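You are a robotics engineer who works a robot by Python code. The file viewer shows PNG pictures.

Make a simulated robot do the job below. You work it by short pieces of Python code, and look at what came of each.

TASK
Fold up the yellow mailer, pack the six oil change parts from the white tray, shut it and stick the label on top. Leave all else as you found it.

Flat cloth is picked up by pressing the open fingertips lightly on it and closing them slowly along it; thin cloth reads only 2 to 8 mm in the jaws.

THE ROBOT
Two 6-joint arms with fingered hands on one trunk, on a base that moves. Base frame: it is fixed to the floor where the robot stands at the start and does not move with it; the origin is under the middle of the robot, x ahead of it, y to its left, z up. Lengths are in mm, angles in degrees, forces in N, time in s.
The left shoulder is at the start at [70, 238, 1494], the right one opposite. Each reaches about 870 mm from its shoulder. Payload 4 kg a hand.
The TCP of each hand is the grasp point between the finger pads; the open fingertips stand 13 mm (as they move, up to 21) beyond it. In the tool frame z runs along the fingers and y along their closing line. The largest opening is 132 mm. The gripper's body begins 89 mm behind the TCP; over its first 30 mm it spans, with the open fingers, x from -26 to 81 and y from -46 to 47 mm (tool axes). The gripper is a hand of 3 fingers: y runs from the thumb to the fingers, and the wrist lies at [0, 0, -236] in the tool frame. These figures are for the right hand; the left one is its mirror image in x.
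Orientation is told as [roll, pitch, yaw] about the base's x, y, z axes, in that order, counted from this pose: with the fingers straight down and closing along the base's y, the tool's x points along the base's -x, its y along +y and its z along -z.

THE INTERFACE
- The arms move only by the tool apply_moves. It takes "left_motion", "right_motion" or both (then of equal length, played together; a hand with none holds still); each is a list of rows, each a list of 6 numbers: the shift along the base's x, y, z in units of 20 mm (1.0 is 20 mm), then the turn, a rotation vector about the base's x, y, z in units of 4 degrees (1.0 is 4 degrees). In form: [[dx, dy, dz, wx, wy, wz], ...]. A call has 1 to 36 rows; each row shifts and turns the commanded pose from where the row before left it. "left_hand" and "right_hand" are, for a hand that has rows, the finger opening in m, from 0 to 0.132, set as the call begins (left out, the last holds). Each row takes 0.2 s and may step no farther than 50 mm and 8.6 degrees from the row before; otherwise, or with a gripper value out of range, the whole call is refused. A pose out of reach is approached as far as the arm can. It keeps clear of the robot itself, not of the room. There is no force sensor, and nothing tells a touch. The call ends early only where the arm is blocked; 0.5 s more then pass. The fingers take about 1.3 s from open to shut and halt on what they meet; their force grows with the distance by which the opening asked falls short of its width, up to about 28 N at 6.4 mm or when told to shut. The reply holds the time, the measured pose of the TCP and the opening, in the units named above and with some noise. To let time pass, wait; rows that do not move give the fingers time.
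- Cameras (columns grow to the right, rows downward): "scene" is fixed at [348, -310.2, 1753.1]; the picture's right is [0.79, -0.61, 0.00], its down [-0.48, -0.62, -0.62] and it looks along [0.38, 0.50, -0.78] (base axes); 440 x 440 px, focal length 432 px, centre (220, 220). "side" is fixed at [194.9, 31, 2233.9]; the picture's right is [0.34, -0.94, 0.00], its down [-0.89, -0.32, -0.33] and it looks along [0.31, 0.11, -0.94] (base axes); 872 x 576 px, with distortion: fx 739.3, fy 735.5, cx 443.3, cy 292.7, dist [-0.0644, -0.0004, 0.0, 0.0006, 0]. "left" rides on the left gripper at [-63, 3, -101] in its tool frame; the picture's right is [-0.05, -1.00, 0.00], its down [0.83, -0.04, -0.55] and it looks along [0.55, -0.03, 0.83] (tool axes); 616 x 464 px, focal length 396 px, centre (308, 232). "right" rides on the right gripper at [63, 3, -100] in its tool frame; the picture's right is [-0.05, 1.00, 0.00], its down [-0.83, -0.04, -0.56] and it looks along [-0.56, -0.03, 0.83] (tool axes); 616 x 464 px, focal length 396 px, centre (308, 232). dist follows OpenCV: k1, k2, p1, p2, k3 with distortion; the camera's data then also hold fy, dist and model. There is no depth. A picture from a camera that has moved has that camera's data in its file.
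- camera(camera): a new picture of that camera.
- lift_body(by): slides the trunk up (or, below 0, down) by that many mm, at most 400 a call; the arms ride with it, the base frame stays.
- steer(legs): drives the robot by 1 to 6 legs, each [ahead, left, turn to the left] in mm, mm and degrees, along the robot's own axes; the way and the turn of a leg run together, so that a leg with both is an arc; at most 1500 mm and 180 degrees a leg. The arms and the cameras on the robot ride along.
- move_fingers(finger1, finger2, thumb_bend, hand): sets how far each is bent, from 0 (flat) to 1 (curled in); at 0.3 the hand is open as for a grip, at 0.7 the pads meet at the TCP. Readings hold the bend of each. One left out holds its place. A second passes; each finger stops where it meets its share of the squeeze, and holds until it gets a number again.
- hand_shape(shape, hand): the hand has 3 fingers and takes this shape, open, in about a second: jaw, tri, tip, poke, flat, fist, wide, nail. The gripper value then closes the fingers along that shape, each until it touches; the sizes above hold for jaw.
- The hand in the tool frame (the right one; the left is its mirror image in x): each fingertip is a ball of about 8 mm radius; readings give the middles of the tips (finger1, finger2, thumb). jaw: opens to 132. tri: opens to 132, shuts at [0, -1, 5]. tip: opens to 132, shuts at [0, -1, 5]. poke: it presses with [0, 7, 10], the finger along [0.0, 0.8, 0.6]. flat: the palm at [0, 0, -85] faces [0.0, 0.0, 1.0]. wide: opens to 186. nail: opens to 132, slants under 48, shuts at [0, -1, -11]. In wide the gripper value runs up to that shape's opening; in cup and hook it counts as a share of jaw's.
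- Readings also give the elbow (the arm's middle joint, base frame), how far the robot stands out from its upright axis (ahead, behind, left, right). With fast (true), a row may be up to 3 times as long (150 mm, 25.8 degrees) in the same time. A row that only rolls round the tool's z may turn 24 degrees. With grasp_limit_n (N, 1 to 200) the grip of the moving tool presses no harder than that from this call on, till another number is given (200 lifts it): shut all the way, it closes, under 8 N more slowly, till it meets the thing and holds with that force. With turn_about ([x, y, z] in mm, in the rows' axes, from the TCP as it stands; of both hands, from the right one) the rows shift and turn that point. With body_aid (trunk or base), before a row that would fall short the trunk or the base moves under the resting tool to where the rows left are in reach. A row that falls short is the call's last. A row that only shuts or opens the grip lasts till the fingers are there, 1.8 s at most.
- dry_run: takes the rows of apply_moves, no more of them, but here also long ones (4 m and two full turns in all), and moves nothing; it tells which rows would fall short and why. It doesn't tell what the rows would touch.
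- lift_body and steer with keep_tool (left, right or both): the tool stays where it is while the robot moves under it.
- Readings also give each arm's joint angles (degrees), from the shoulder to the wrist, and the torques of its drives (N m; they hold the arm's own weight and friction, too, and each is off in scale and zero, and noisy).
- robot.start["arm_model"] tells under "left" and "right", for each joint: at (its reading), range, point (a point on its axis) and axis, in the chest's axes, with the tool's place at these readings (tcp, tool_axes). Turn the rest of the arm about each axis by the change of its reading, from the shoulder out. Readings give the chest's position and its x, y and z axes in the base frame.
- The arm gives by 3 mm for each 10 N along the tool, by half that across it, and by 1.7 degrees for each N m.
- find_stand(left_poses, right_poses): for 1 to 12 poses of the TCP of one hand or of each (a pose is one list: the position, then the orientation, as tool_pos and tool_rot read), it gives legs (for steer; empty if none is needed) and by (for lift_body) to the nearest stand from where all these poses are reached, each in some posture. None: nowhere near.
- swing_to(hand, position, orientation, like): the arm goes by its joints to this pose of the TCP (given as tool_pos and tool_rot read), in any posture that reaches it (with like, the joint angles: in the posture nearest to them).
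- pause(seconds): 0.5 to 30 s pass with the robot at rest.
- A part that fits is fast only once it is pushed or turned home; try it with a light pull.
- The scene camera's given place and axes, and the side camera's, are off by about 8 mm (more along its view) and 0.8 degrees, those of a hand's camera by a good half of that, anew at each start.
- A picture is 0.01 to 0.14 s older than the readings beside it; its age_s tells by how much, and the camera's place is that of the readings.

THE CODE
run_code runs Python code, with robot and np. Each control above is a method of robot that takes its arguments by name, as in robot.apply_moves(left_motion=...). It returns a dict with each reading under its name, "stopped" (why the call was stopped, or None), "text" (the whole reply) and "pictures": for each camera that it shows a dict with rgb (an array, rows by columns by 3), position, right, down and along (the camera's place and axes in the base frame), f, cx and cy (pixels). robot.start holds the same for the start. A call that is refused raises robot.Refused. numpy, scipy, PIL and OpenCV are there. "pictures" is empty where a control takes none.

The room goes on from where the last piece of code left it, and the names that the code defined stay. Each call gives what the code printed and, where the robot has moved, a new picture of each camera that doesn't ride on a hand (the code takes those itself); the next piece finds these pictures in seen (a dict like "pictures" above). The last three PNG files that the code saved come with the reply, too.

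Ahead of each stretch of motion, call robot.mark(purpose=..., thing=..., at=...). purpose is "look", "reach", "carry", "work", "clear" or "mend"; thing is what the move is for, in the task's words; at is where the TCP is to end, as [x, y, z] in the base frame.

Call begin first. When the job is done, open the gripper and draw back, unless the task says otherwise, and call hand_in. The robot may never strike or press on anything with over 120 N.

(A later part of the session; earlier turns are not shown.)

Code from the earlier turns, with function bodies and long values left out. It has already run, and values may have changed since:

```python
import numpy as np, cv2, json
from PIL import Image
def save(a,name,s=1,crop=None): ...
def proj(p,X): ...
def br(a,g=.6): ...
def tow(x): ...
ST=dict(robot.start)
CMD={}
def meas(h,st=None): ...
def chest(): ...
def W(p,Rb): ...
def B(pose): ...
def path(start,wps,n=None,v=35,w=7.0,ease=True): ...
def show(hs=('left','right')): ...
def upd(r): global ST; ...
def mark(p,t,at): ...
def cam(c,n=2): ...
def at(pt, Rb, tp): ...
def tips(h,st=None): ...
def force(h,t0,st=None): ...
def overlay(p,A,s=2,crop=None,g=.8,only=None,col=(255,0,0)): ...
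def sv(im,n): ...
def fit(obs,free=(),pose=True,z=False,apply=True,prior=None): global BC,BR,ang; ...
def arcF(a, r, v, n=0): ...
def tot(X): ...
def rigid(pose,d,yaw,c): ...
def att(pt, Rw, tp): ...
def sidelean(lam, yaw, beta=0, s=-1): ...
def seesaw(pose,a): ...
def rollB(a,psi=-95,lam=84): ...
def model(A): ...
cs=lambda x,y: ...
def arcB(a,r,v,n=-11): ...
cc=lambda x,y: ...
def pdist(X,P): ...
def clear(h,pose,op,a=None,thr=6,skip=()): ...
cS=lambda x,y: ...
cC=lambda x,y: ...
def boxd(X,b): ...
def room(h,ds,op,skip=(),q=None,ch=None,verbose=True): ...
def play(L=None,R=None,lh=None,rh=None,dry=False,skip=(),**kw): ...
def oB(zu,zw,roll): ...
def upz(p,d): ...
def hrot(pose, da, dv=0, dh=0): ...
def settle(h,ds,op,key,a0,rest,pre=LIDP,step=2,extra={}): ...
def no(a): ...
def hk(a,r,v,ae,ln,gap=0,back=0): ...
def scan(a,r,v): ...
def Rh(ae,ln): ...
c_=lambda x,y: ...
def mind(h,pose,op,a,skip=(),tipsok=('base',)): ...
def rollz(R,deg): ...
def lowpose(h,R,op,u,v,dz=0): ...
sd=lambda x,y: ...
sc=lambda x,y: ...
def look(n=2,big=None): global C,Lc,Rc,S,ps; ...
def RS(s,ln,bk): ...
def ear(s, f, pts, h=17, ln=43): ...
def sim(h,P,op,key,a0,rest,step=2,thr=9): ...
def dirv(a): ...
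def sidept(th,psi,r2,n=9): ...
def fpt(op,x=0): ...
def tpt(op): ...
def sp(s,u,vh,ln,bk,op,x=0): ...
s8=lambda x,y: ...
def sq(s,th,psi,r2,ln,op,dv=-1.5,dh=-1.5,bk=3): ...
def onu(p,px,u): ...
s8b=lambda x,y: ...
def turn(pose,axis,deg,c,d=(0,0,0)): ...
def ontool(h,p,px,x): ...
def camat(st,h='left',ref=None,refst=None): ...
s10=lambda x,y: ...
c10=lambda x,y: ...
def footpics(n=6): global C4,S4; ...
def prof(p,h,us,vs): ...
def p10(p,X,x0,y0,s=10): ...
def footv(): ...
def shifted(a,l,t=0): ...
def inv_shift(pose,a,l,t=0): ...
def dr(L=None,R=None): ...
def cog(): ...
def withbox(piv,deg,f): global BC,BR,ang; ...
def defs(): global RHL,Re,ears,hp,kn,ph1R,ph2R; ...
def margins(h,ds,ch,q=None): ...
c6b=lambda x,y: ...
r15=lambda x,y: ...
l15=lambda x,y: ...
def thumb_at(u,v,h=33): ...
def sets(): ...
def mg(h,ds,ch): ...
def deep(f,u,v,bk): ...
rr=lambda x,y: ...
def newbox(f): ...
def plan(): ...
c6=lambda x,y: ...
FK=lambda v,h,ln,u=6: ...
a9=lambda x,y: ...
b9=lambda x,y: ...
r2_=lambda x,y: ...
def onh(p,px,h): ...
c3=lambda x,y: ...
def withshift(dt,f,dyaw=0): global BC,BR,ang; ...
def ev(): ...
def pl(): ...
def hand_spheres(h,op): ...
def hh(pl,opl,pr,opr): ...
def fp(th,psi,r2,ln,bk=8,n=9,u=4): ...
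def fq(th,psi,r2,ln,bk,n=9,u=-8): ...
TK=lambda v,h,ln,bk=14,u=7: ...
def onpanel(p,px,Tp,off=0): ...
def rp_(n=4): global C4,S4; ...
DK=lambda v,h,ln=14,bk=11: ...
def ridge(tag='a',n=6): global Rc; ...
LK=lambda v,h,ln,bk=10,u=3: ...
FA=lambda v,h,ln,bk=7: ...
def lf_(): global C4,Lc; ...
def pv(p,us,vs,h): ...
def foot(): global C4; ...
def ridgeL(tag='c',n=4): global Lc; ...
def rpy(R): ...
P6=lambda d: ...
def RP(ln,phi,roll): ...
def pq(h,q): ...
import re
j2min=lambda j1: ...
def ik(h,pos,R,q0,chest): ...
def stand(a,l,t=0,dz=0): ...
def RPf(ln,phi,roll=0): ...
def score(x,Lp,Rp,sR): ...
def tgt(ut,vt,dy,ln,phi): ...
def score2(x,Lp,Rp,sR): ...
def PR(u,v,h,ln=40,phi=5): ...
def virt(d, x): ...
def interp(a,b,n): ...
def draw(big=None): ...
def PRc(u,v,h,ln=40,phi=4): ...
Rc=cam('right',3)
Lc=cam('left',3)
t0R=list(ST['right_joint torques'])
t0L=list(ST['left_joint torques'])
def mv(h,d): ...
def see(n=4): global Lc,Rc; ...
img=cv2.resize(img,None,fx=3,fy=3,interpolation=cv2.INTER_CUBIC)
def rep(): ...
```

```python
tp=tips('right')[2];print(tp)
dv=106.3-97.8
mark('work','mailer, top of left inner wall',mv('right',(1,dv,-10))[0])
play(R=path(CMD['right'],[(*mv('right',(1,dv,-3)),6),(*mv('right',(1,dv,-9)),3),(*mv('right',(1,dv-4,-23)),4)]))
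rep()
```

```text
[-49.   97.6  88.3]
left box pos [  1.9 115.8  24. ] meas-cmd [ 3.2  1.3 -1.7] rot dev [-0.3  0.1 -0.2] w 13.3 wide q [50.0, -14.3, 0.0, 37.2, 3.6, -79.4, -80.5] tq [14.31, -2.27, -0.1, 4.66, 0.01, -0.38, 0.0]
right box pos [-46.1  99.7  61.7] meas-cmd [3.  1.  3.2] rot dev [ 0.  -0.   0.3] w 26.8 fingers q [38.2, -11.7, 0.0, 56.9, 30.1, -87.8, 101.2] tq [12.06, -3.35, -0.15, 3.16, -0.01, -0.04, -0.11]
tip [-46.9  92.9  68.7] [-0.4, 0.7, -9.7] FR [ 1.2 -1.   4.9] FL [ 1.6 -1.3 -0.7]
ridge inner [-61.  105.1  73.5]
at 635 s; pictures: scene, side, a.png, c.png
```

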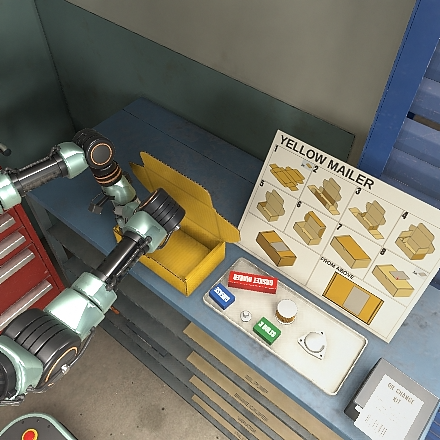

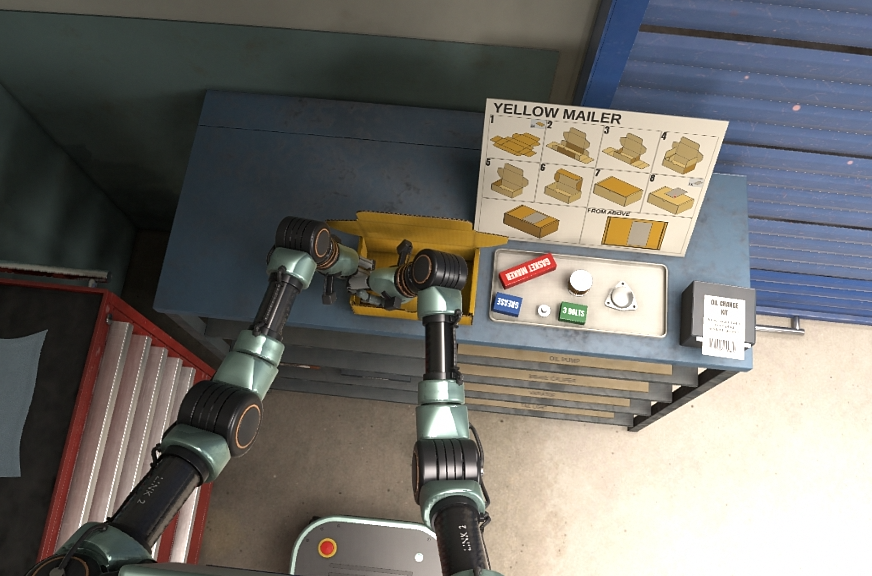

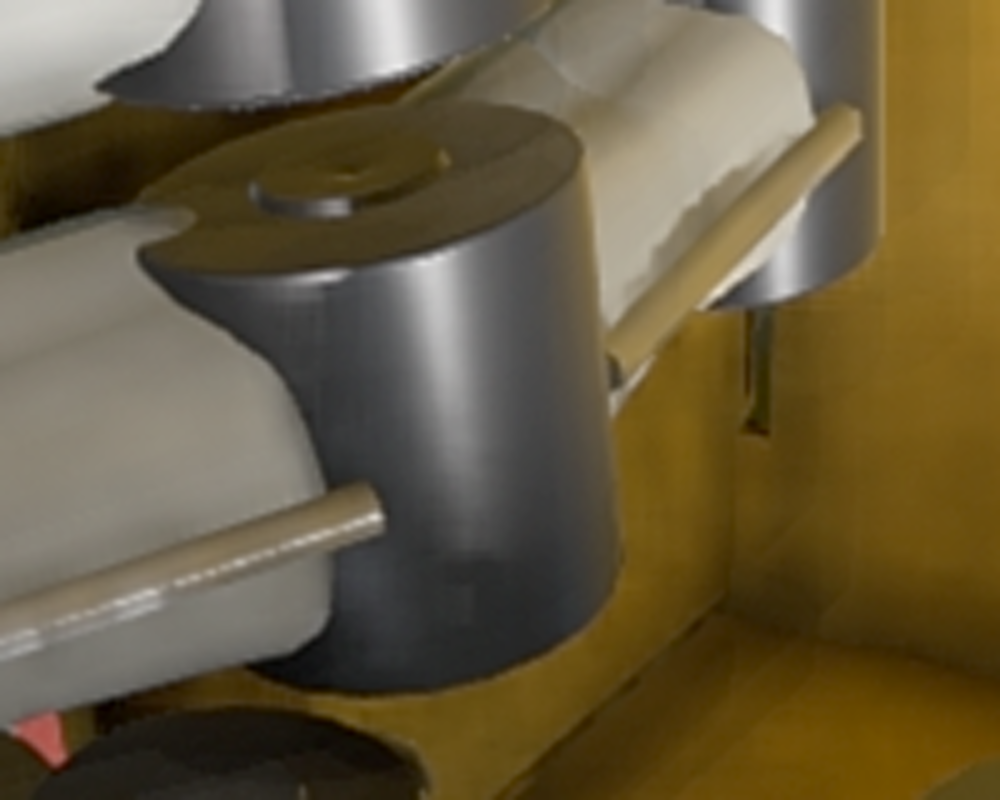

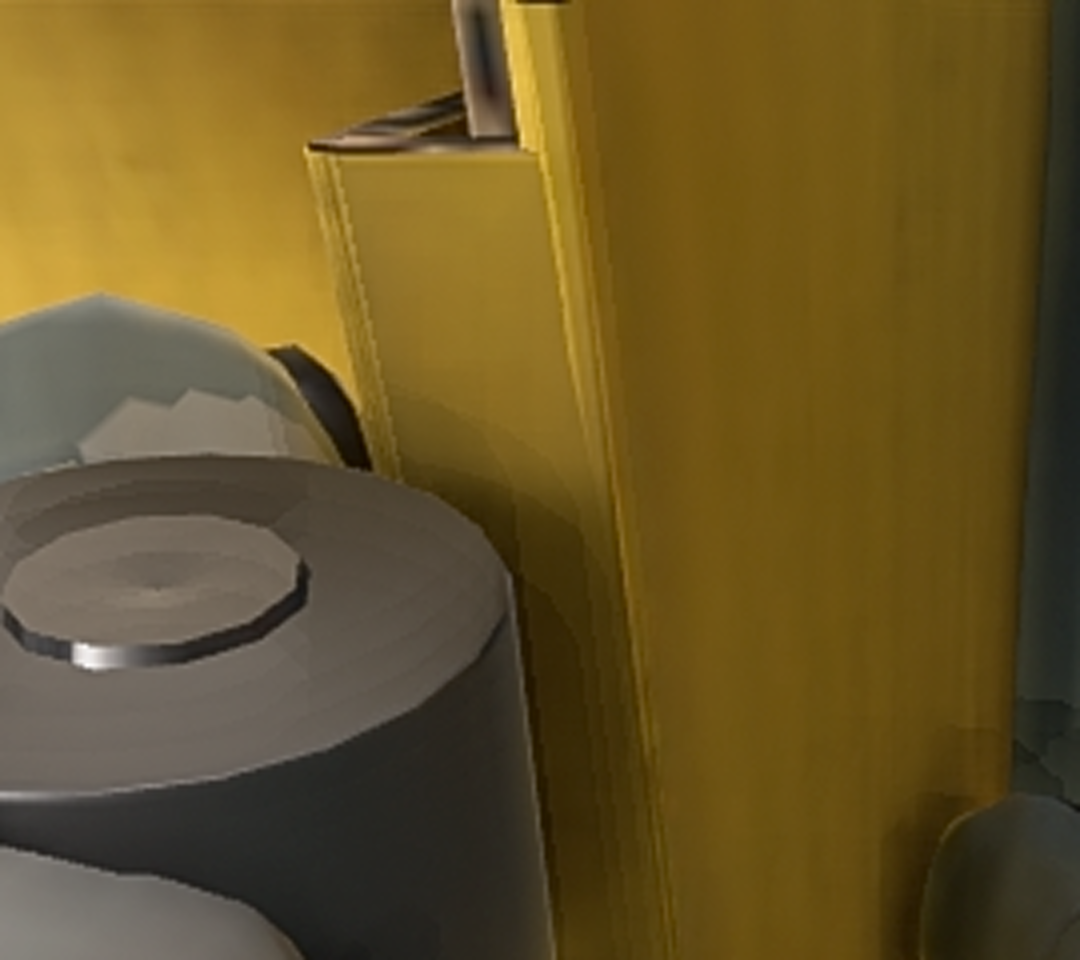

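```python
mark('mend','mailer, top of left inner wall',mv('right',(0,6,20))[0])
play(R=path(CMD['right'],[(*mv('right',(0,-1,12)),8),(*mv('right',(0,0,24)),8),(*mv('right',(0,6.5,23)),4),(*mv('right',(0,6.5,18)),3)]))
def ball():
    img=cv2.resize(br(Lc['rgb'],.8),None,fx=3,fy=3,interpolation=cv2.INTER_CUBIC);c=tips('right')[2]
    p=proj(Lc,tow(c))[0];d=np.linalg.norm(tow(c)-Lc['position']);cv2.circle(img,(int(p[0]*3),int(p[1]*3)),int(396*8.5/d*3*1.05),(255,0,0),1)
    Image.fromarray(img[:900,:1000]).save('c.png')
rep();ball()
```

```text
left box pos [  2.  115.9  23.9] meas-cmd [ 3.2  1.4 -1.8] rot dev [-0.4  0.2 -0.2] w 13.3 wide q [49.9, -14.3, 0.0, 37.4, 3.6, -79.6, -80.5] tq [14.31, -2.12, -0.16, 4.88, -0.08, -0.14, -0.01]
right box pos [-46.1 106.6  75.2] meas-cmd [ 2.9  1.5 -1.3] rot dev [ 0.  -0.   0.3] w 29.1 fingers q [38.3, -12.8, 0.0, 59.0, 29.2, -89.5, 102.8] tq [14.74, -3.83, -0.22, 5.42, 0.31, 0.23, 0.01]
tip [-45.9 104.8  81.8] [0.3, -2.9, -6.2] FR [0.4 0.1 0.4] FL [ 0.5 -1.2 -0. ]
ridge inner [-61.1 105.2  73.5]
at 637 s; pictures: scene, side, a.png, c.png
```

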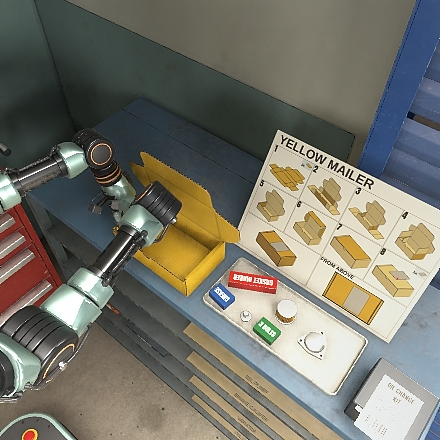

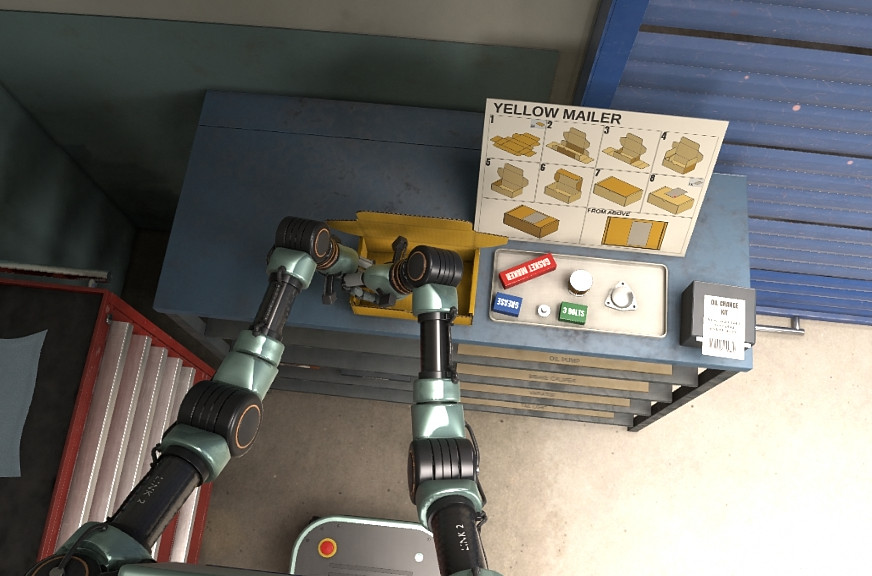

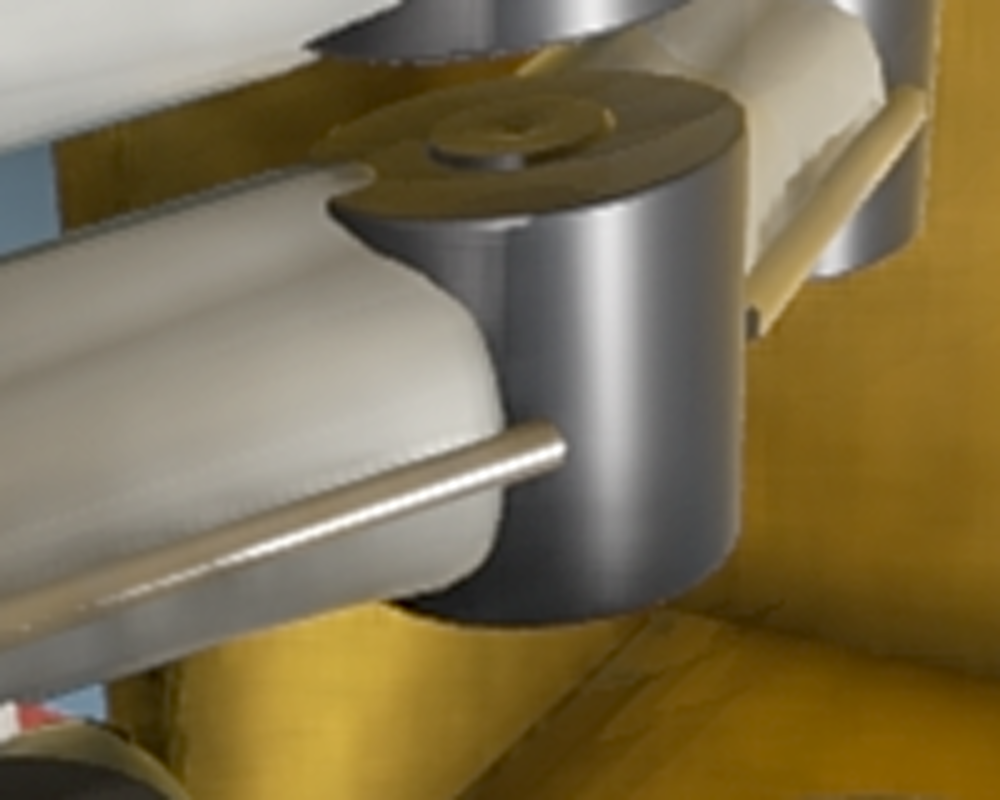

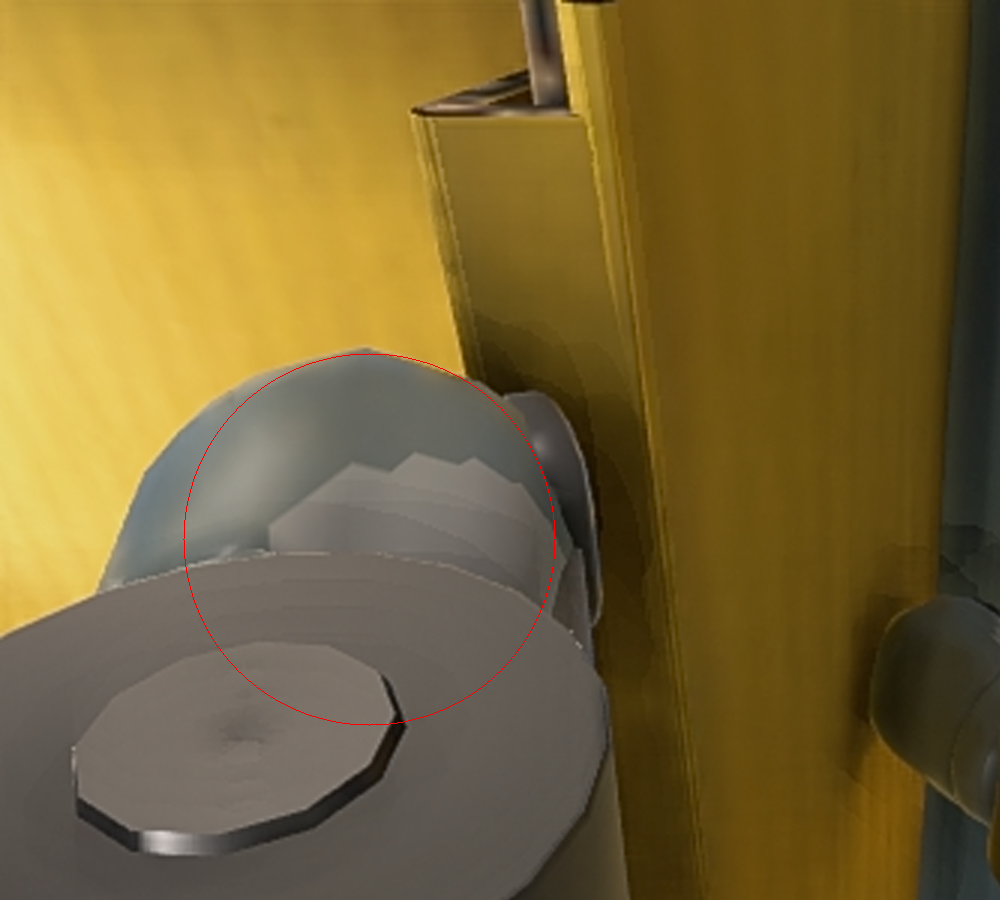

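```python
play(R=path(CMD['right'],[(*mv('right',(0,-7.5,4)),6)]))
r=upd(robot.move_fingers(hand='right',thumb_bend=0.645))
rep();ball()
```

```text
left box pos [  1.9 115.8  23.9] meas-cmd [ 3.2  1.3 -1.8] rot dev [-0.4  0.2 -0.2] w 13.3 wide q [49.9, -14.3, 0.0, 37.4, 3.6, -79.6, -80.5] tq [14.23, -2.13, -0.15, 4.9, -0.06, -0.11, -0.01]
right box pos [-45.9  99.1  81.6] meas-cmd [3.2 1.5 1.1] rot dev [ 0.1 -0.   0.2] w 28.6 fingers q [38.2, -12.1, 0.0, 60.1, 29.8, -90.6, 103.0] tq [15.22, -3.41, -0.17, 5.48, 0.4, 0.29, -0.06]
tip [-46.1 104.6  90.7] [-0.5, -10.0, -3.4] FR [ 0.3  0.6 -0.3] FL [ 0.3 -1.1  0.2]
ridge inner [-61.2 105.2  73.5]
at 639 s; pictures: scene, side, a.png, c.png
```

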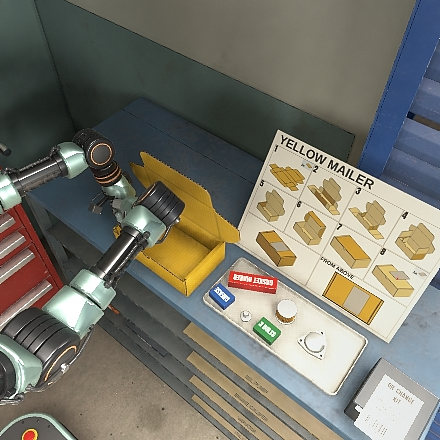

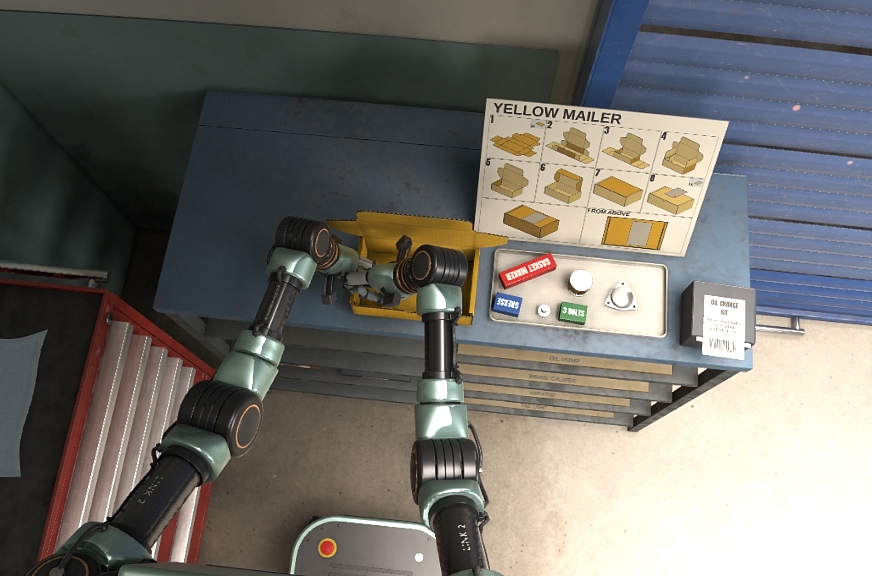

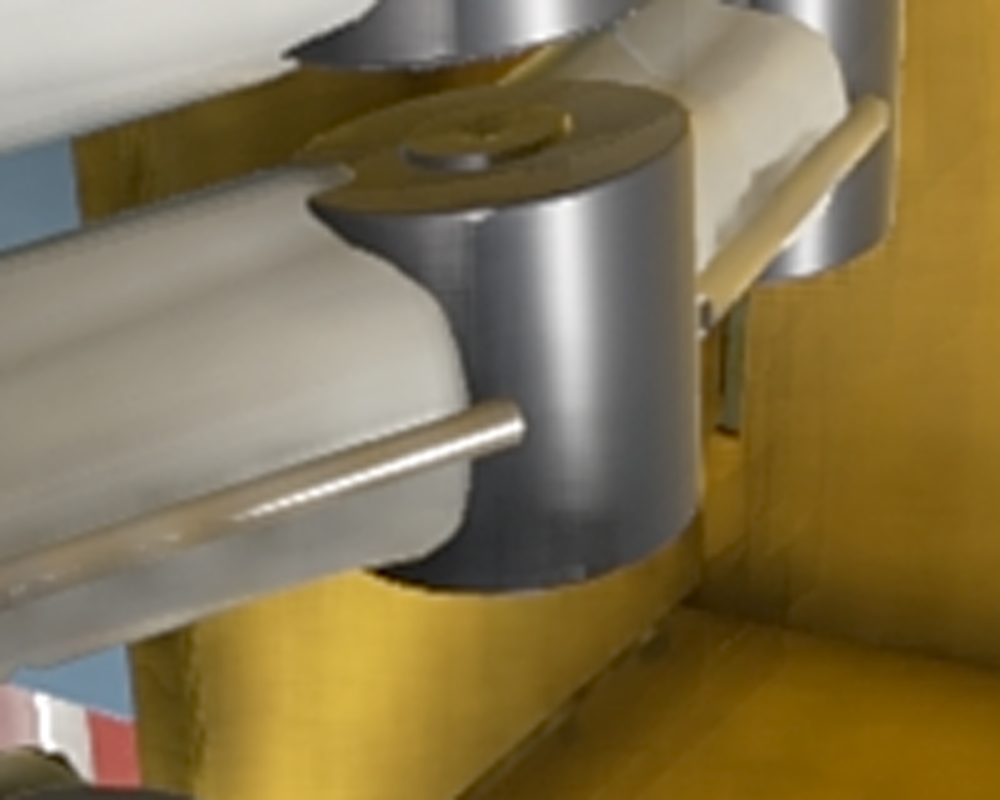

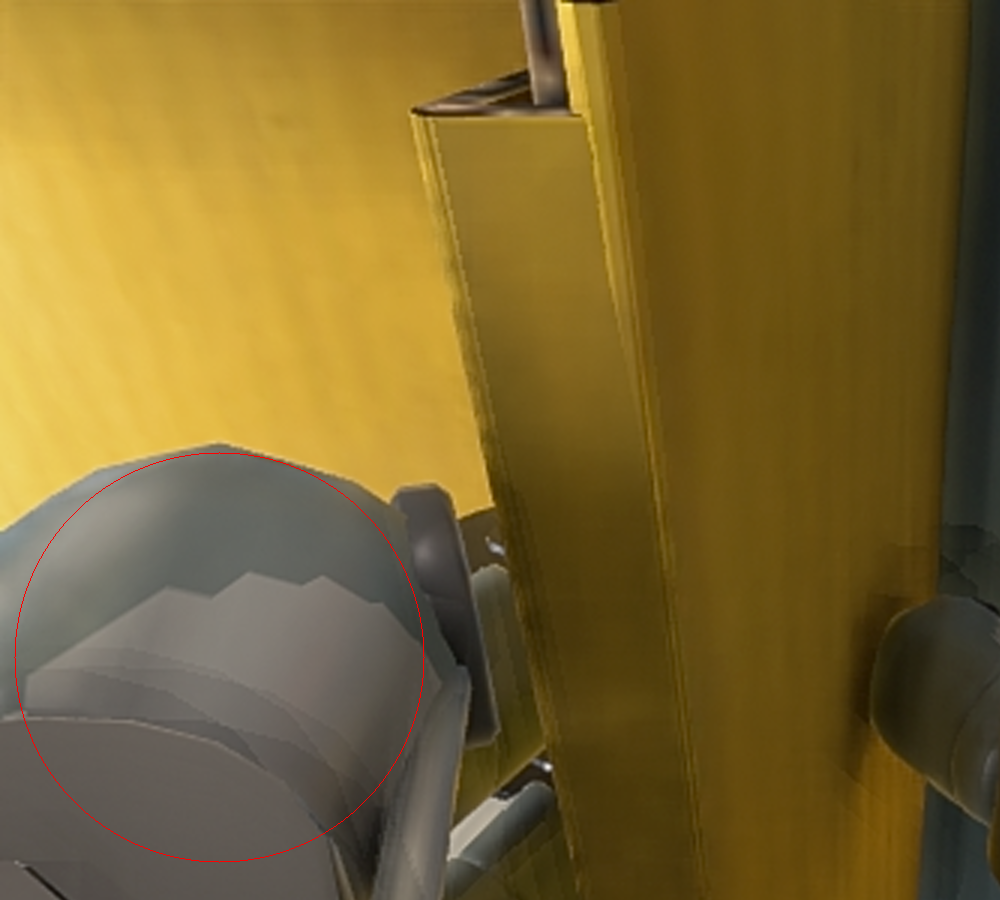

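```python
mark('work','mailer, top of left inner wall',mv('right',(0,3,-12))[0])
play(R=path(CMD['right'],[(*mv('right',(0,3,-4)),4),(*mv('right',(0,3,-13)),3)]))
rep();ball()
```

```text
left box pos [  1.9 115.8  23.9] meas-cmd [ 3.2  1.3 -1.8] rot dev [-0.4  0.2 -0.2] w 13.3 wide q [49.9, -14.3, 0.0, 37.4, 3.6, -79.5, -80.5] tq [14.04, -2.11, -0.14, 4.89, -0.15, -0.1, -0.02]
right box pos [-47.7 103.8  66.3] meas-cmd [ 1.4  3.2 -1.2] rot dev [0.1 0.1 0.3] w 24.6 fingers q [38.1, -12.2, 0.0, 57.8, 29.7, -88.5, 101.8] tq [13.98, -2.87, -0.14, 5.31, -0.09, 0.11, 0.02]
tip [-47.4 109.6  80.4] [-0.1, -13.5, -7.0] FR [0.7 1.4 1.4] FL [ 0.2 -1.2  0.5]
ridge inner [-61.1 105.2  73.5]
at 641 s; pictures: scene, side, a.png, c.png
```

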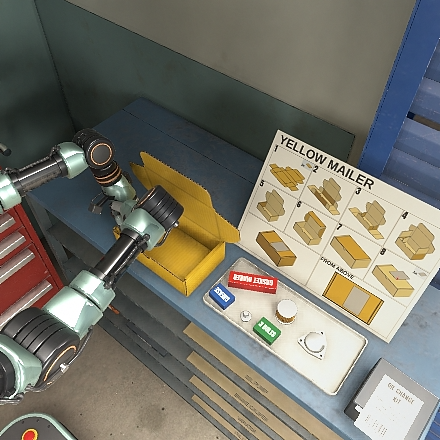

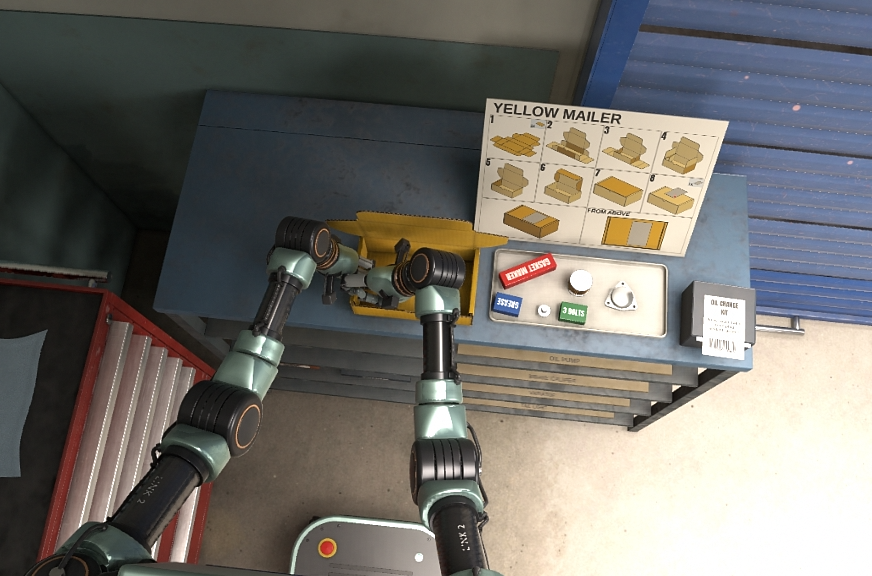

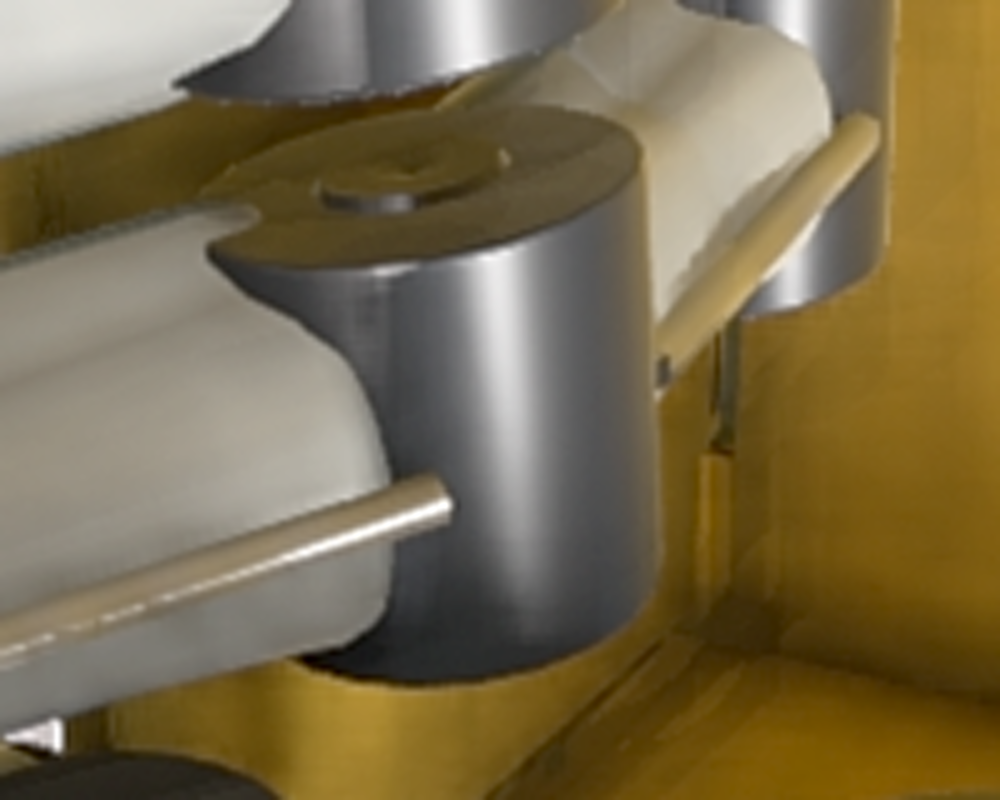

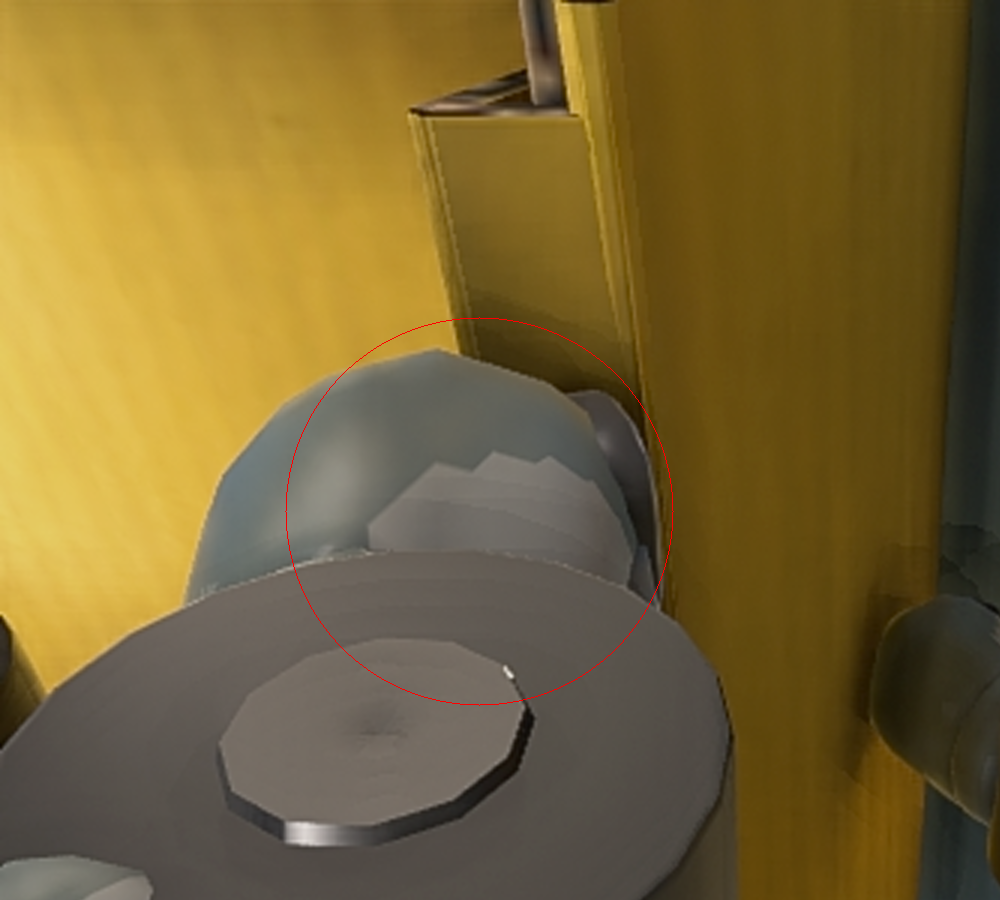

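```python
Rn=[RP(39,4,r_) for r_ in(22,-22)];Rn=max(Rn,key=lambda R:R[0,1]);print(Rn.round(2))
off=B(meas('right'))[0]-B(CMD['right'])[0];off=np.array([2.,2,0])
def PN(u,v,h,tp=(0,-24,4)):return at(np.array((u,v,h))-off,Rn,tp)
d=PN(-48,106,92);print(B(d)[0],B(CMD['right'])[0],margins('right',[d,PN(-48,106,78),PN(-48,99,56)],chest()),clear('right',d,30,thr=14),hh(meas('left'),10,d,30))
mark('mend','mailer, top of left inner wall',d[0])
play(R=path(CMD['right'],[(*mv('right',(0,-3,8)),8),(*d,8)]))
r=upd(robot.move_fingers(hand='right',thumb_bend=0.6))
rep();ball()
```

```text
[[ 0.9  0.3  0. ]
 [ 0.2 -0.7  0.6]
 [ 0.2 -0.6 -0.8]]
[-42.4  83.6  81.1] [-49.1 100.6  67.5] [np.float64(4.3), np.float64(4.4), np.float64(5.5)] ['F:B2 10', 'lid:cam 13', 'oL:Ttip 13', 'iL:Ttip 11'] (0, 'A1', 'Atip')
left box pos [  1.8 115.8  23.6] meas-cmd [ 3.1  1.3 -2.1] rot dev [-0.4  0.2 -0.2] w 13.1 wide q [49.9, -14.3, 0.0, 37.4, 3.6, -79.6, -80.5] tq [14.52, -2.16, -0.16, 5.04, -0.05, -0.07, -0.02]
right box pos [-39.8  85.1  81. ] meas-cmd [ 2.7  1.5 -0.1] rot dev [-0.1 -0.1  0. ] w 28.0 fingers q [39.3, -10.7, 0.0, 59.3, 30.0, -91.1, 80.5] tq [15.16, -3.77, -0.15, 5.35, 0.42, 0.24, -0.03]
tip [-44.7  96.2  93.3] [0.7, -17.0, -2.8] FR [ 0.4  0.2 -0.2] FL [ 0.2 -1.1 -0.2]
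ridge inner [-61.3 105.3  73.5]
at 644 s; pictures: scene, side, a.png, c.png
```

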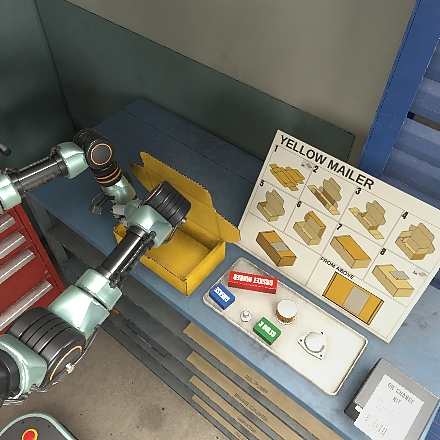

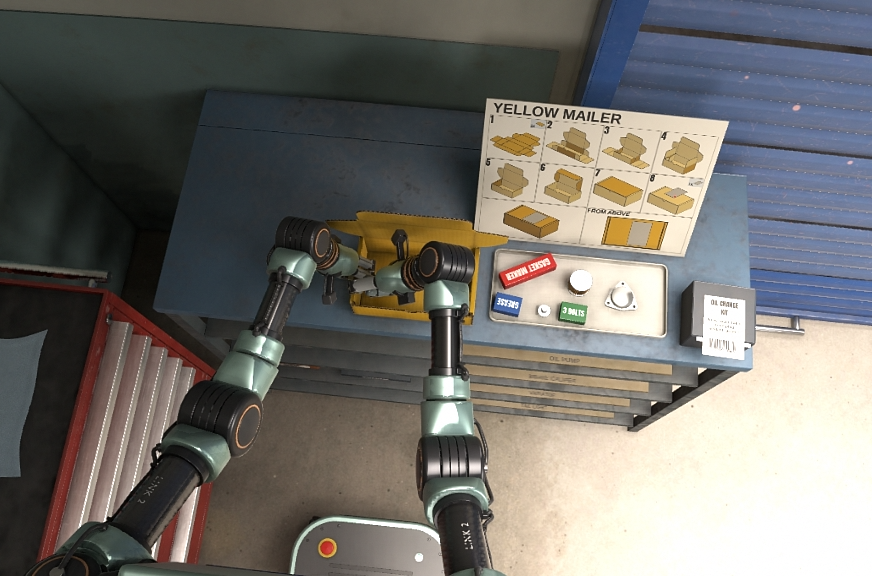

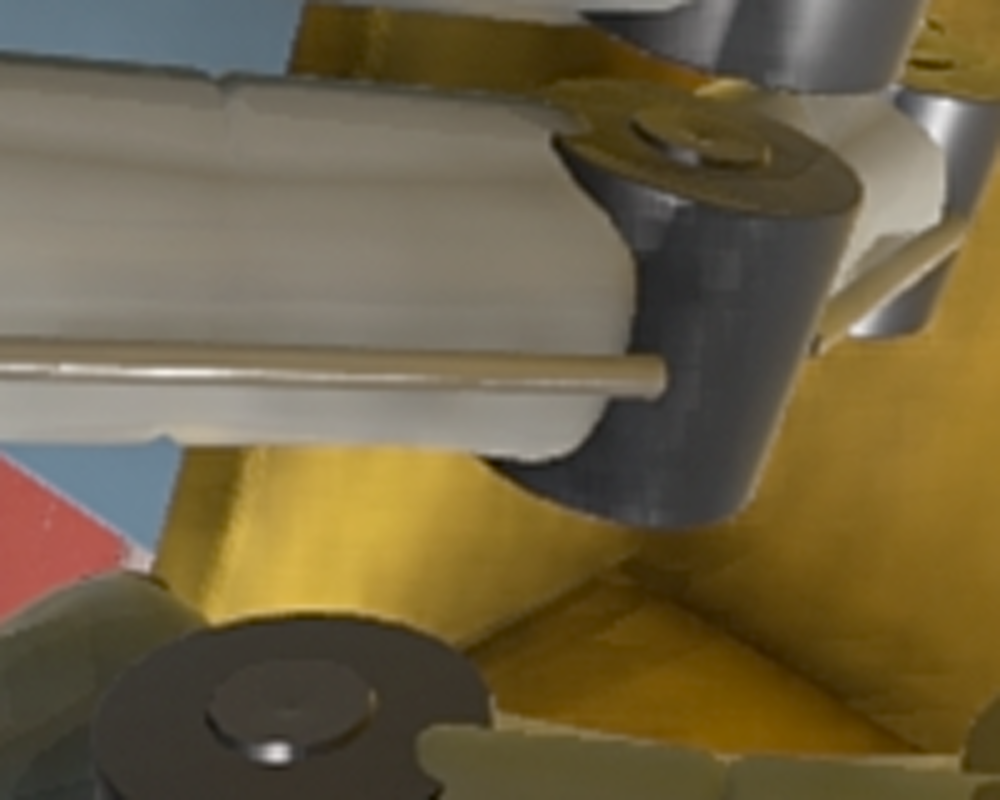

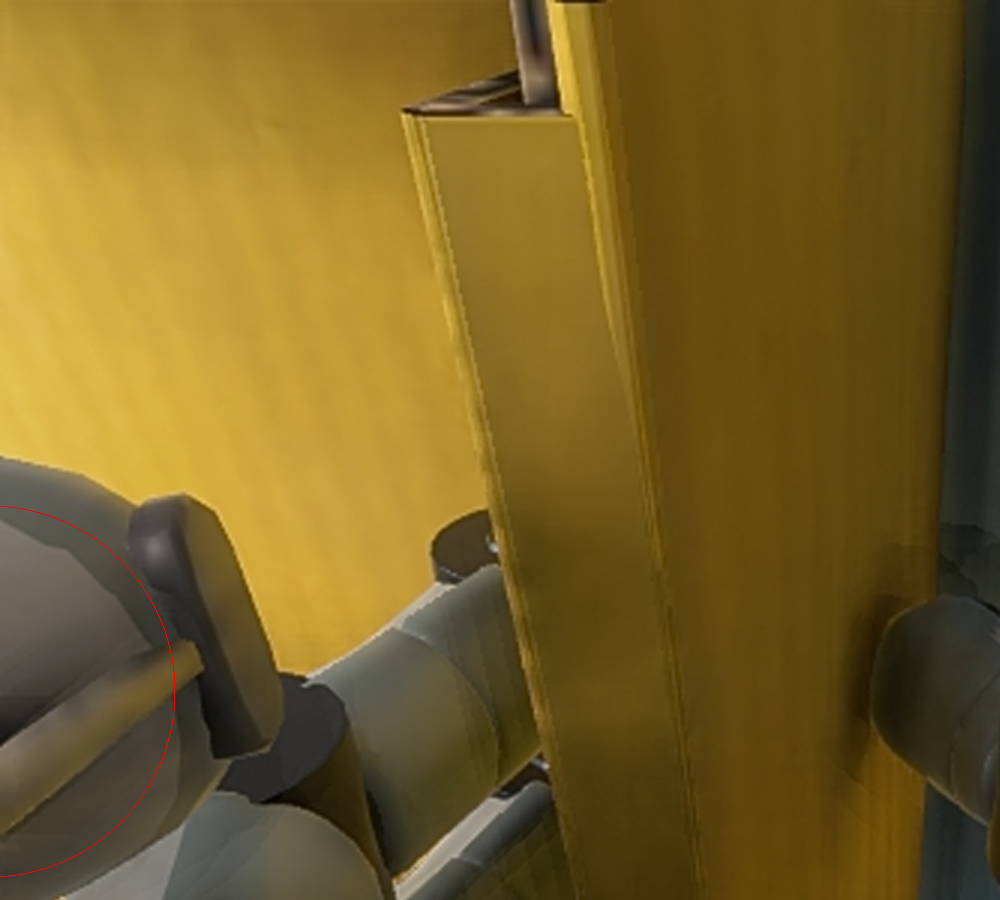

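```python
def tipsnow(h):
    t=robot.dry_run(**{h+'_motion':[[0]*6]})['text'];m=re.search(h+r' fingertips at the last pose.*?: (\[\[.*?\]\])',t);X=np.array(eval(m.group(1)));return (X-CMD[h][0])@CMD[h][1]
print(tipsnow('right'))
Rc=cam('right',2);Lc=cam('left',2);save(br(Rc['rgb'],.8),'a.png',2);save(br(Lc['rgb'],.8),'c.png',2)
```

```text
[[ 14.1 -23.3 -43. ]
 [-10.1 -23.9 -43.5]
 [  1.5 -18.4  -2.8]]
at 644 s; pictures: scene, side, a.png, c.png
```

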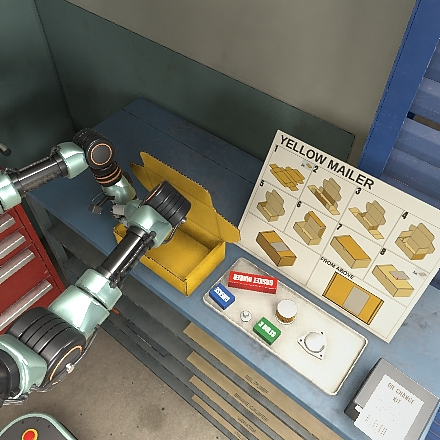

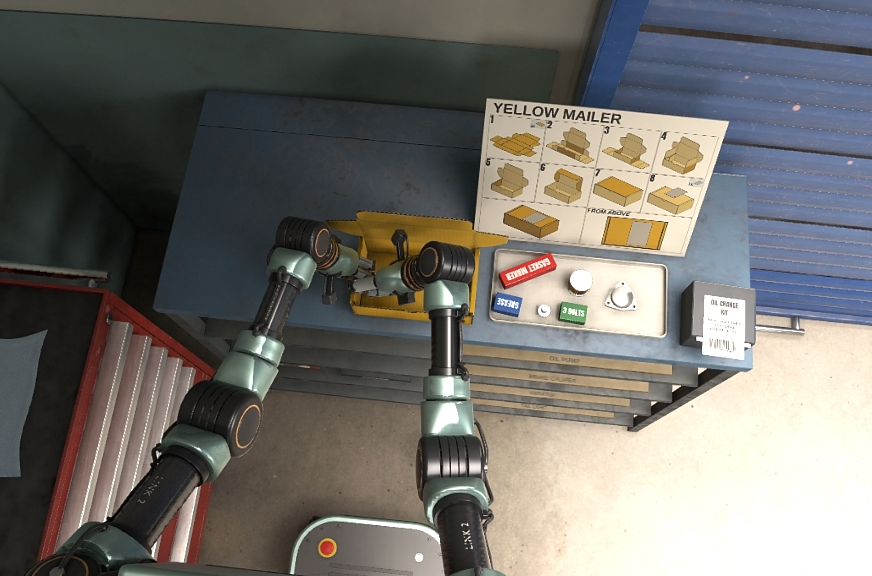

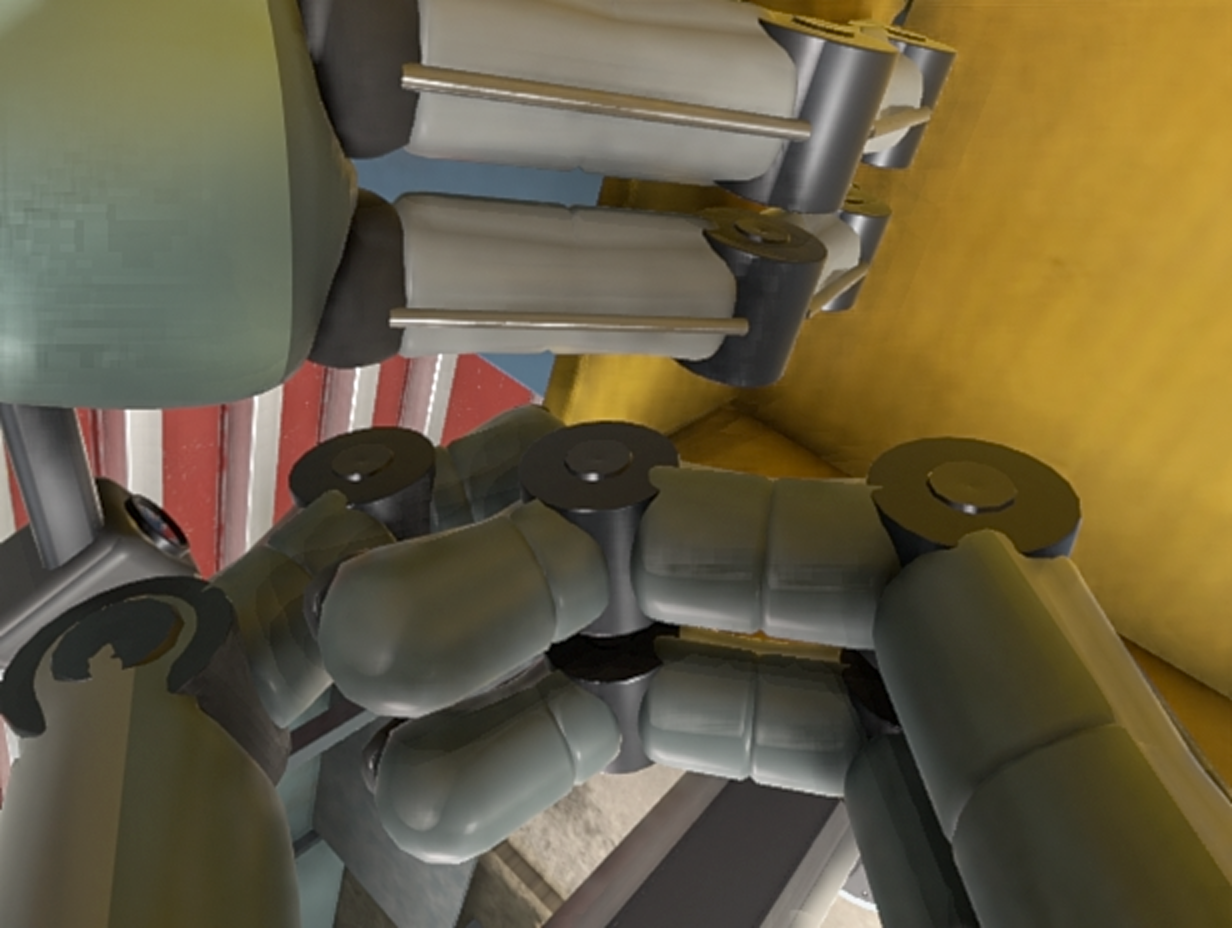

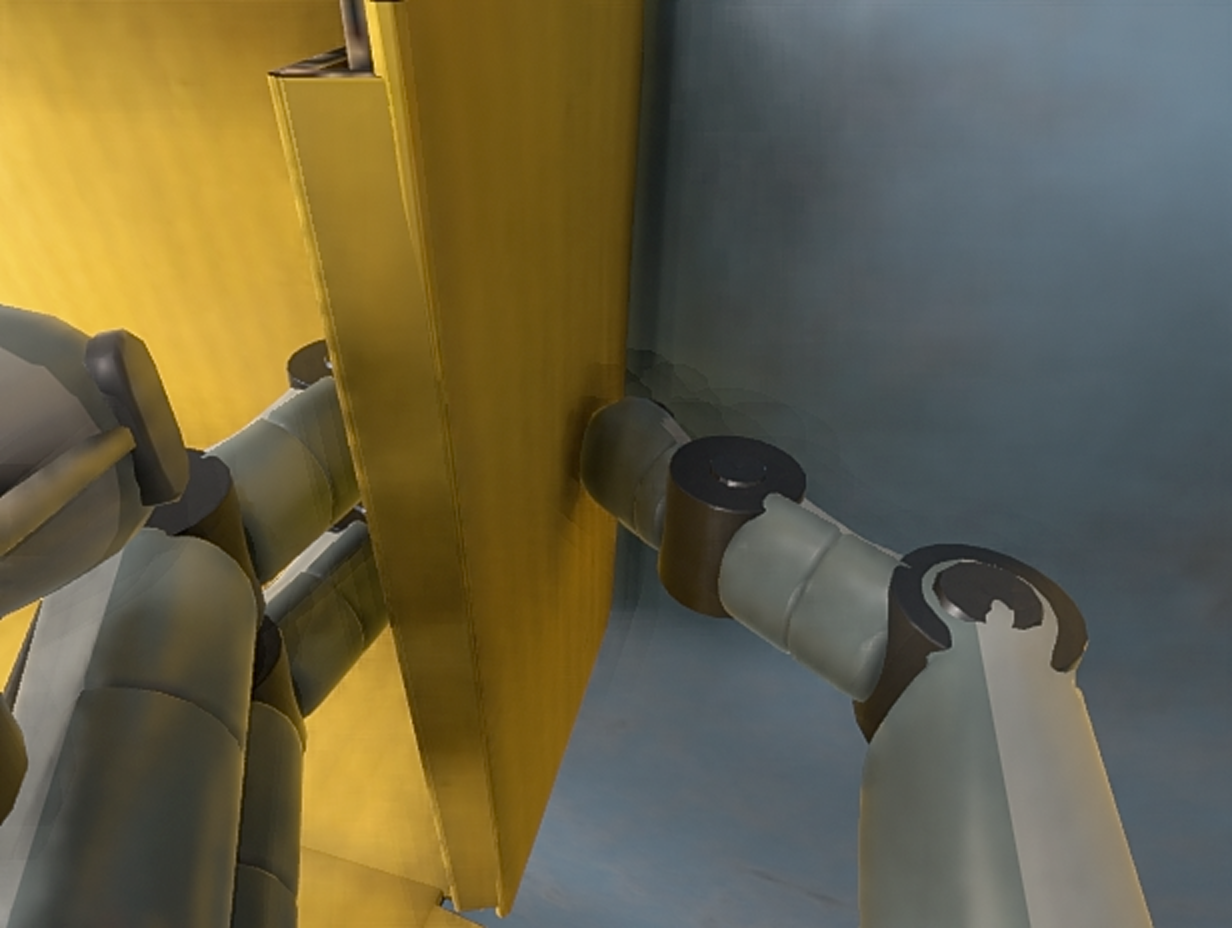

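```python
TBn=(0,-28,4)
d=PN(-48,105,88,TBn);print(B(d)[0],[ (clear('right',x,38,thr=10),hh(meas('left'),10,x,38)) for x in(d,PN(-48,107,79,TBn),PN(-48,107,79,(0,-40,4)))])
b=mv('right',(0,-24,10))
play(R=path(CMD['right'],[(*b,14)],ease=False)+[b]*3+path(b,[(*d,8)]),rh=38)
rep();ball();print(tipsnow('right'))
```

```text
[-41.1  79.6  74.8] [(['oL:Ttip 10', 'iL:Ttip 7'], (9, 'A1', 'Atip')), (['F:Ttip 9', 'eFL:Ttip 4', 'oL:Ttip 1', 'iL:Ttip -2'], (11, 'A1', 'Atip')), (['eFL:Ttip 6', 'oL:Ttip 6', 'iL:Ttip -2'], (9, 'A0', 'T2'))]
left box pos [  1.9 115.8  23.5] meas-cmd [ 3.2  1.3 -2.2] rot dev [-0.4  0.2 -0.2] w 13.0 wide q [49.9, -14.3, 0.0, 37.4, 3.6, -79.6, -80.5] tq [14.63, -2.14, -0.13, 4.95, -0.02, -0.12, 0.0]
right box pos [-38.7  81.4  76.6] meas-cmd [2.5 1.8 1.9] rot dev [-0.1 -0.1  0. ] w 37.7 wide q [39.5, -10.2, 0.0, 58.1, 30.4, -90.4, 79.9] tq [15.94, -3.57, -0.04, 5.23, 0.4, 0.37, -0.02]
tip [-47.8 104.4  90. ] [-0.3, -27.9, 3.6] FR [-0.1  0.5 -0.7] FL [ 0.5 -1.2 -0.5]
ridge inner [-61.3 104.9  73.5]
[[ 13.6  24.2   5.7]
 [-10.   24.7   5.9]
 [  1.5 -29.1   4.7]]
at 646 s; pictures: scene, side, a.png, c.png
```

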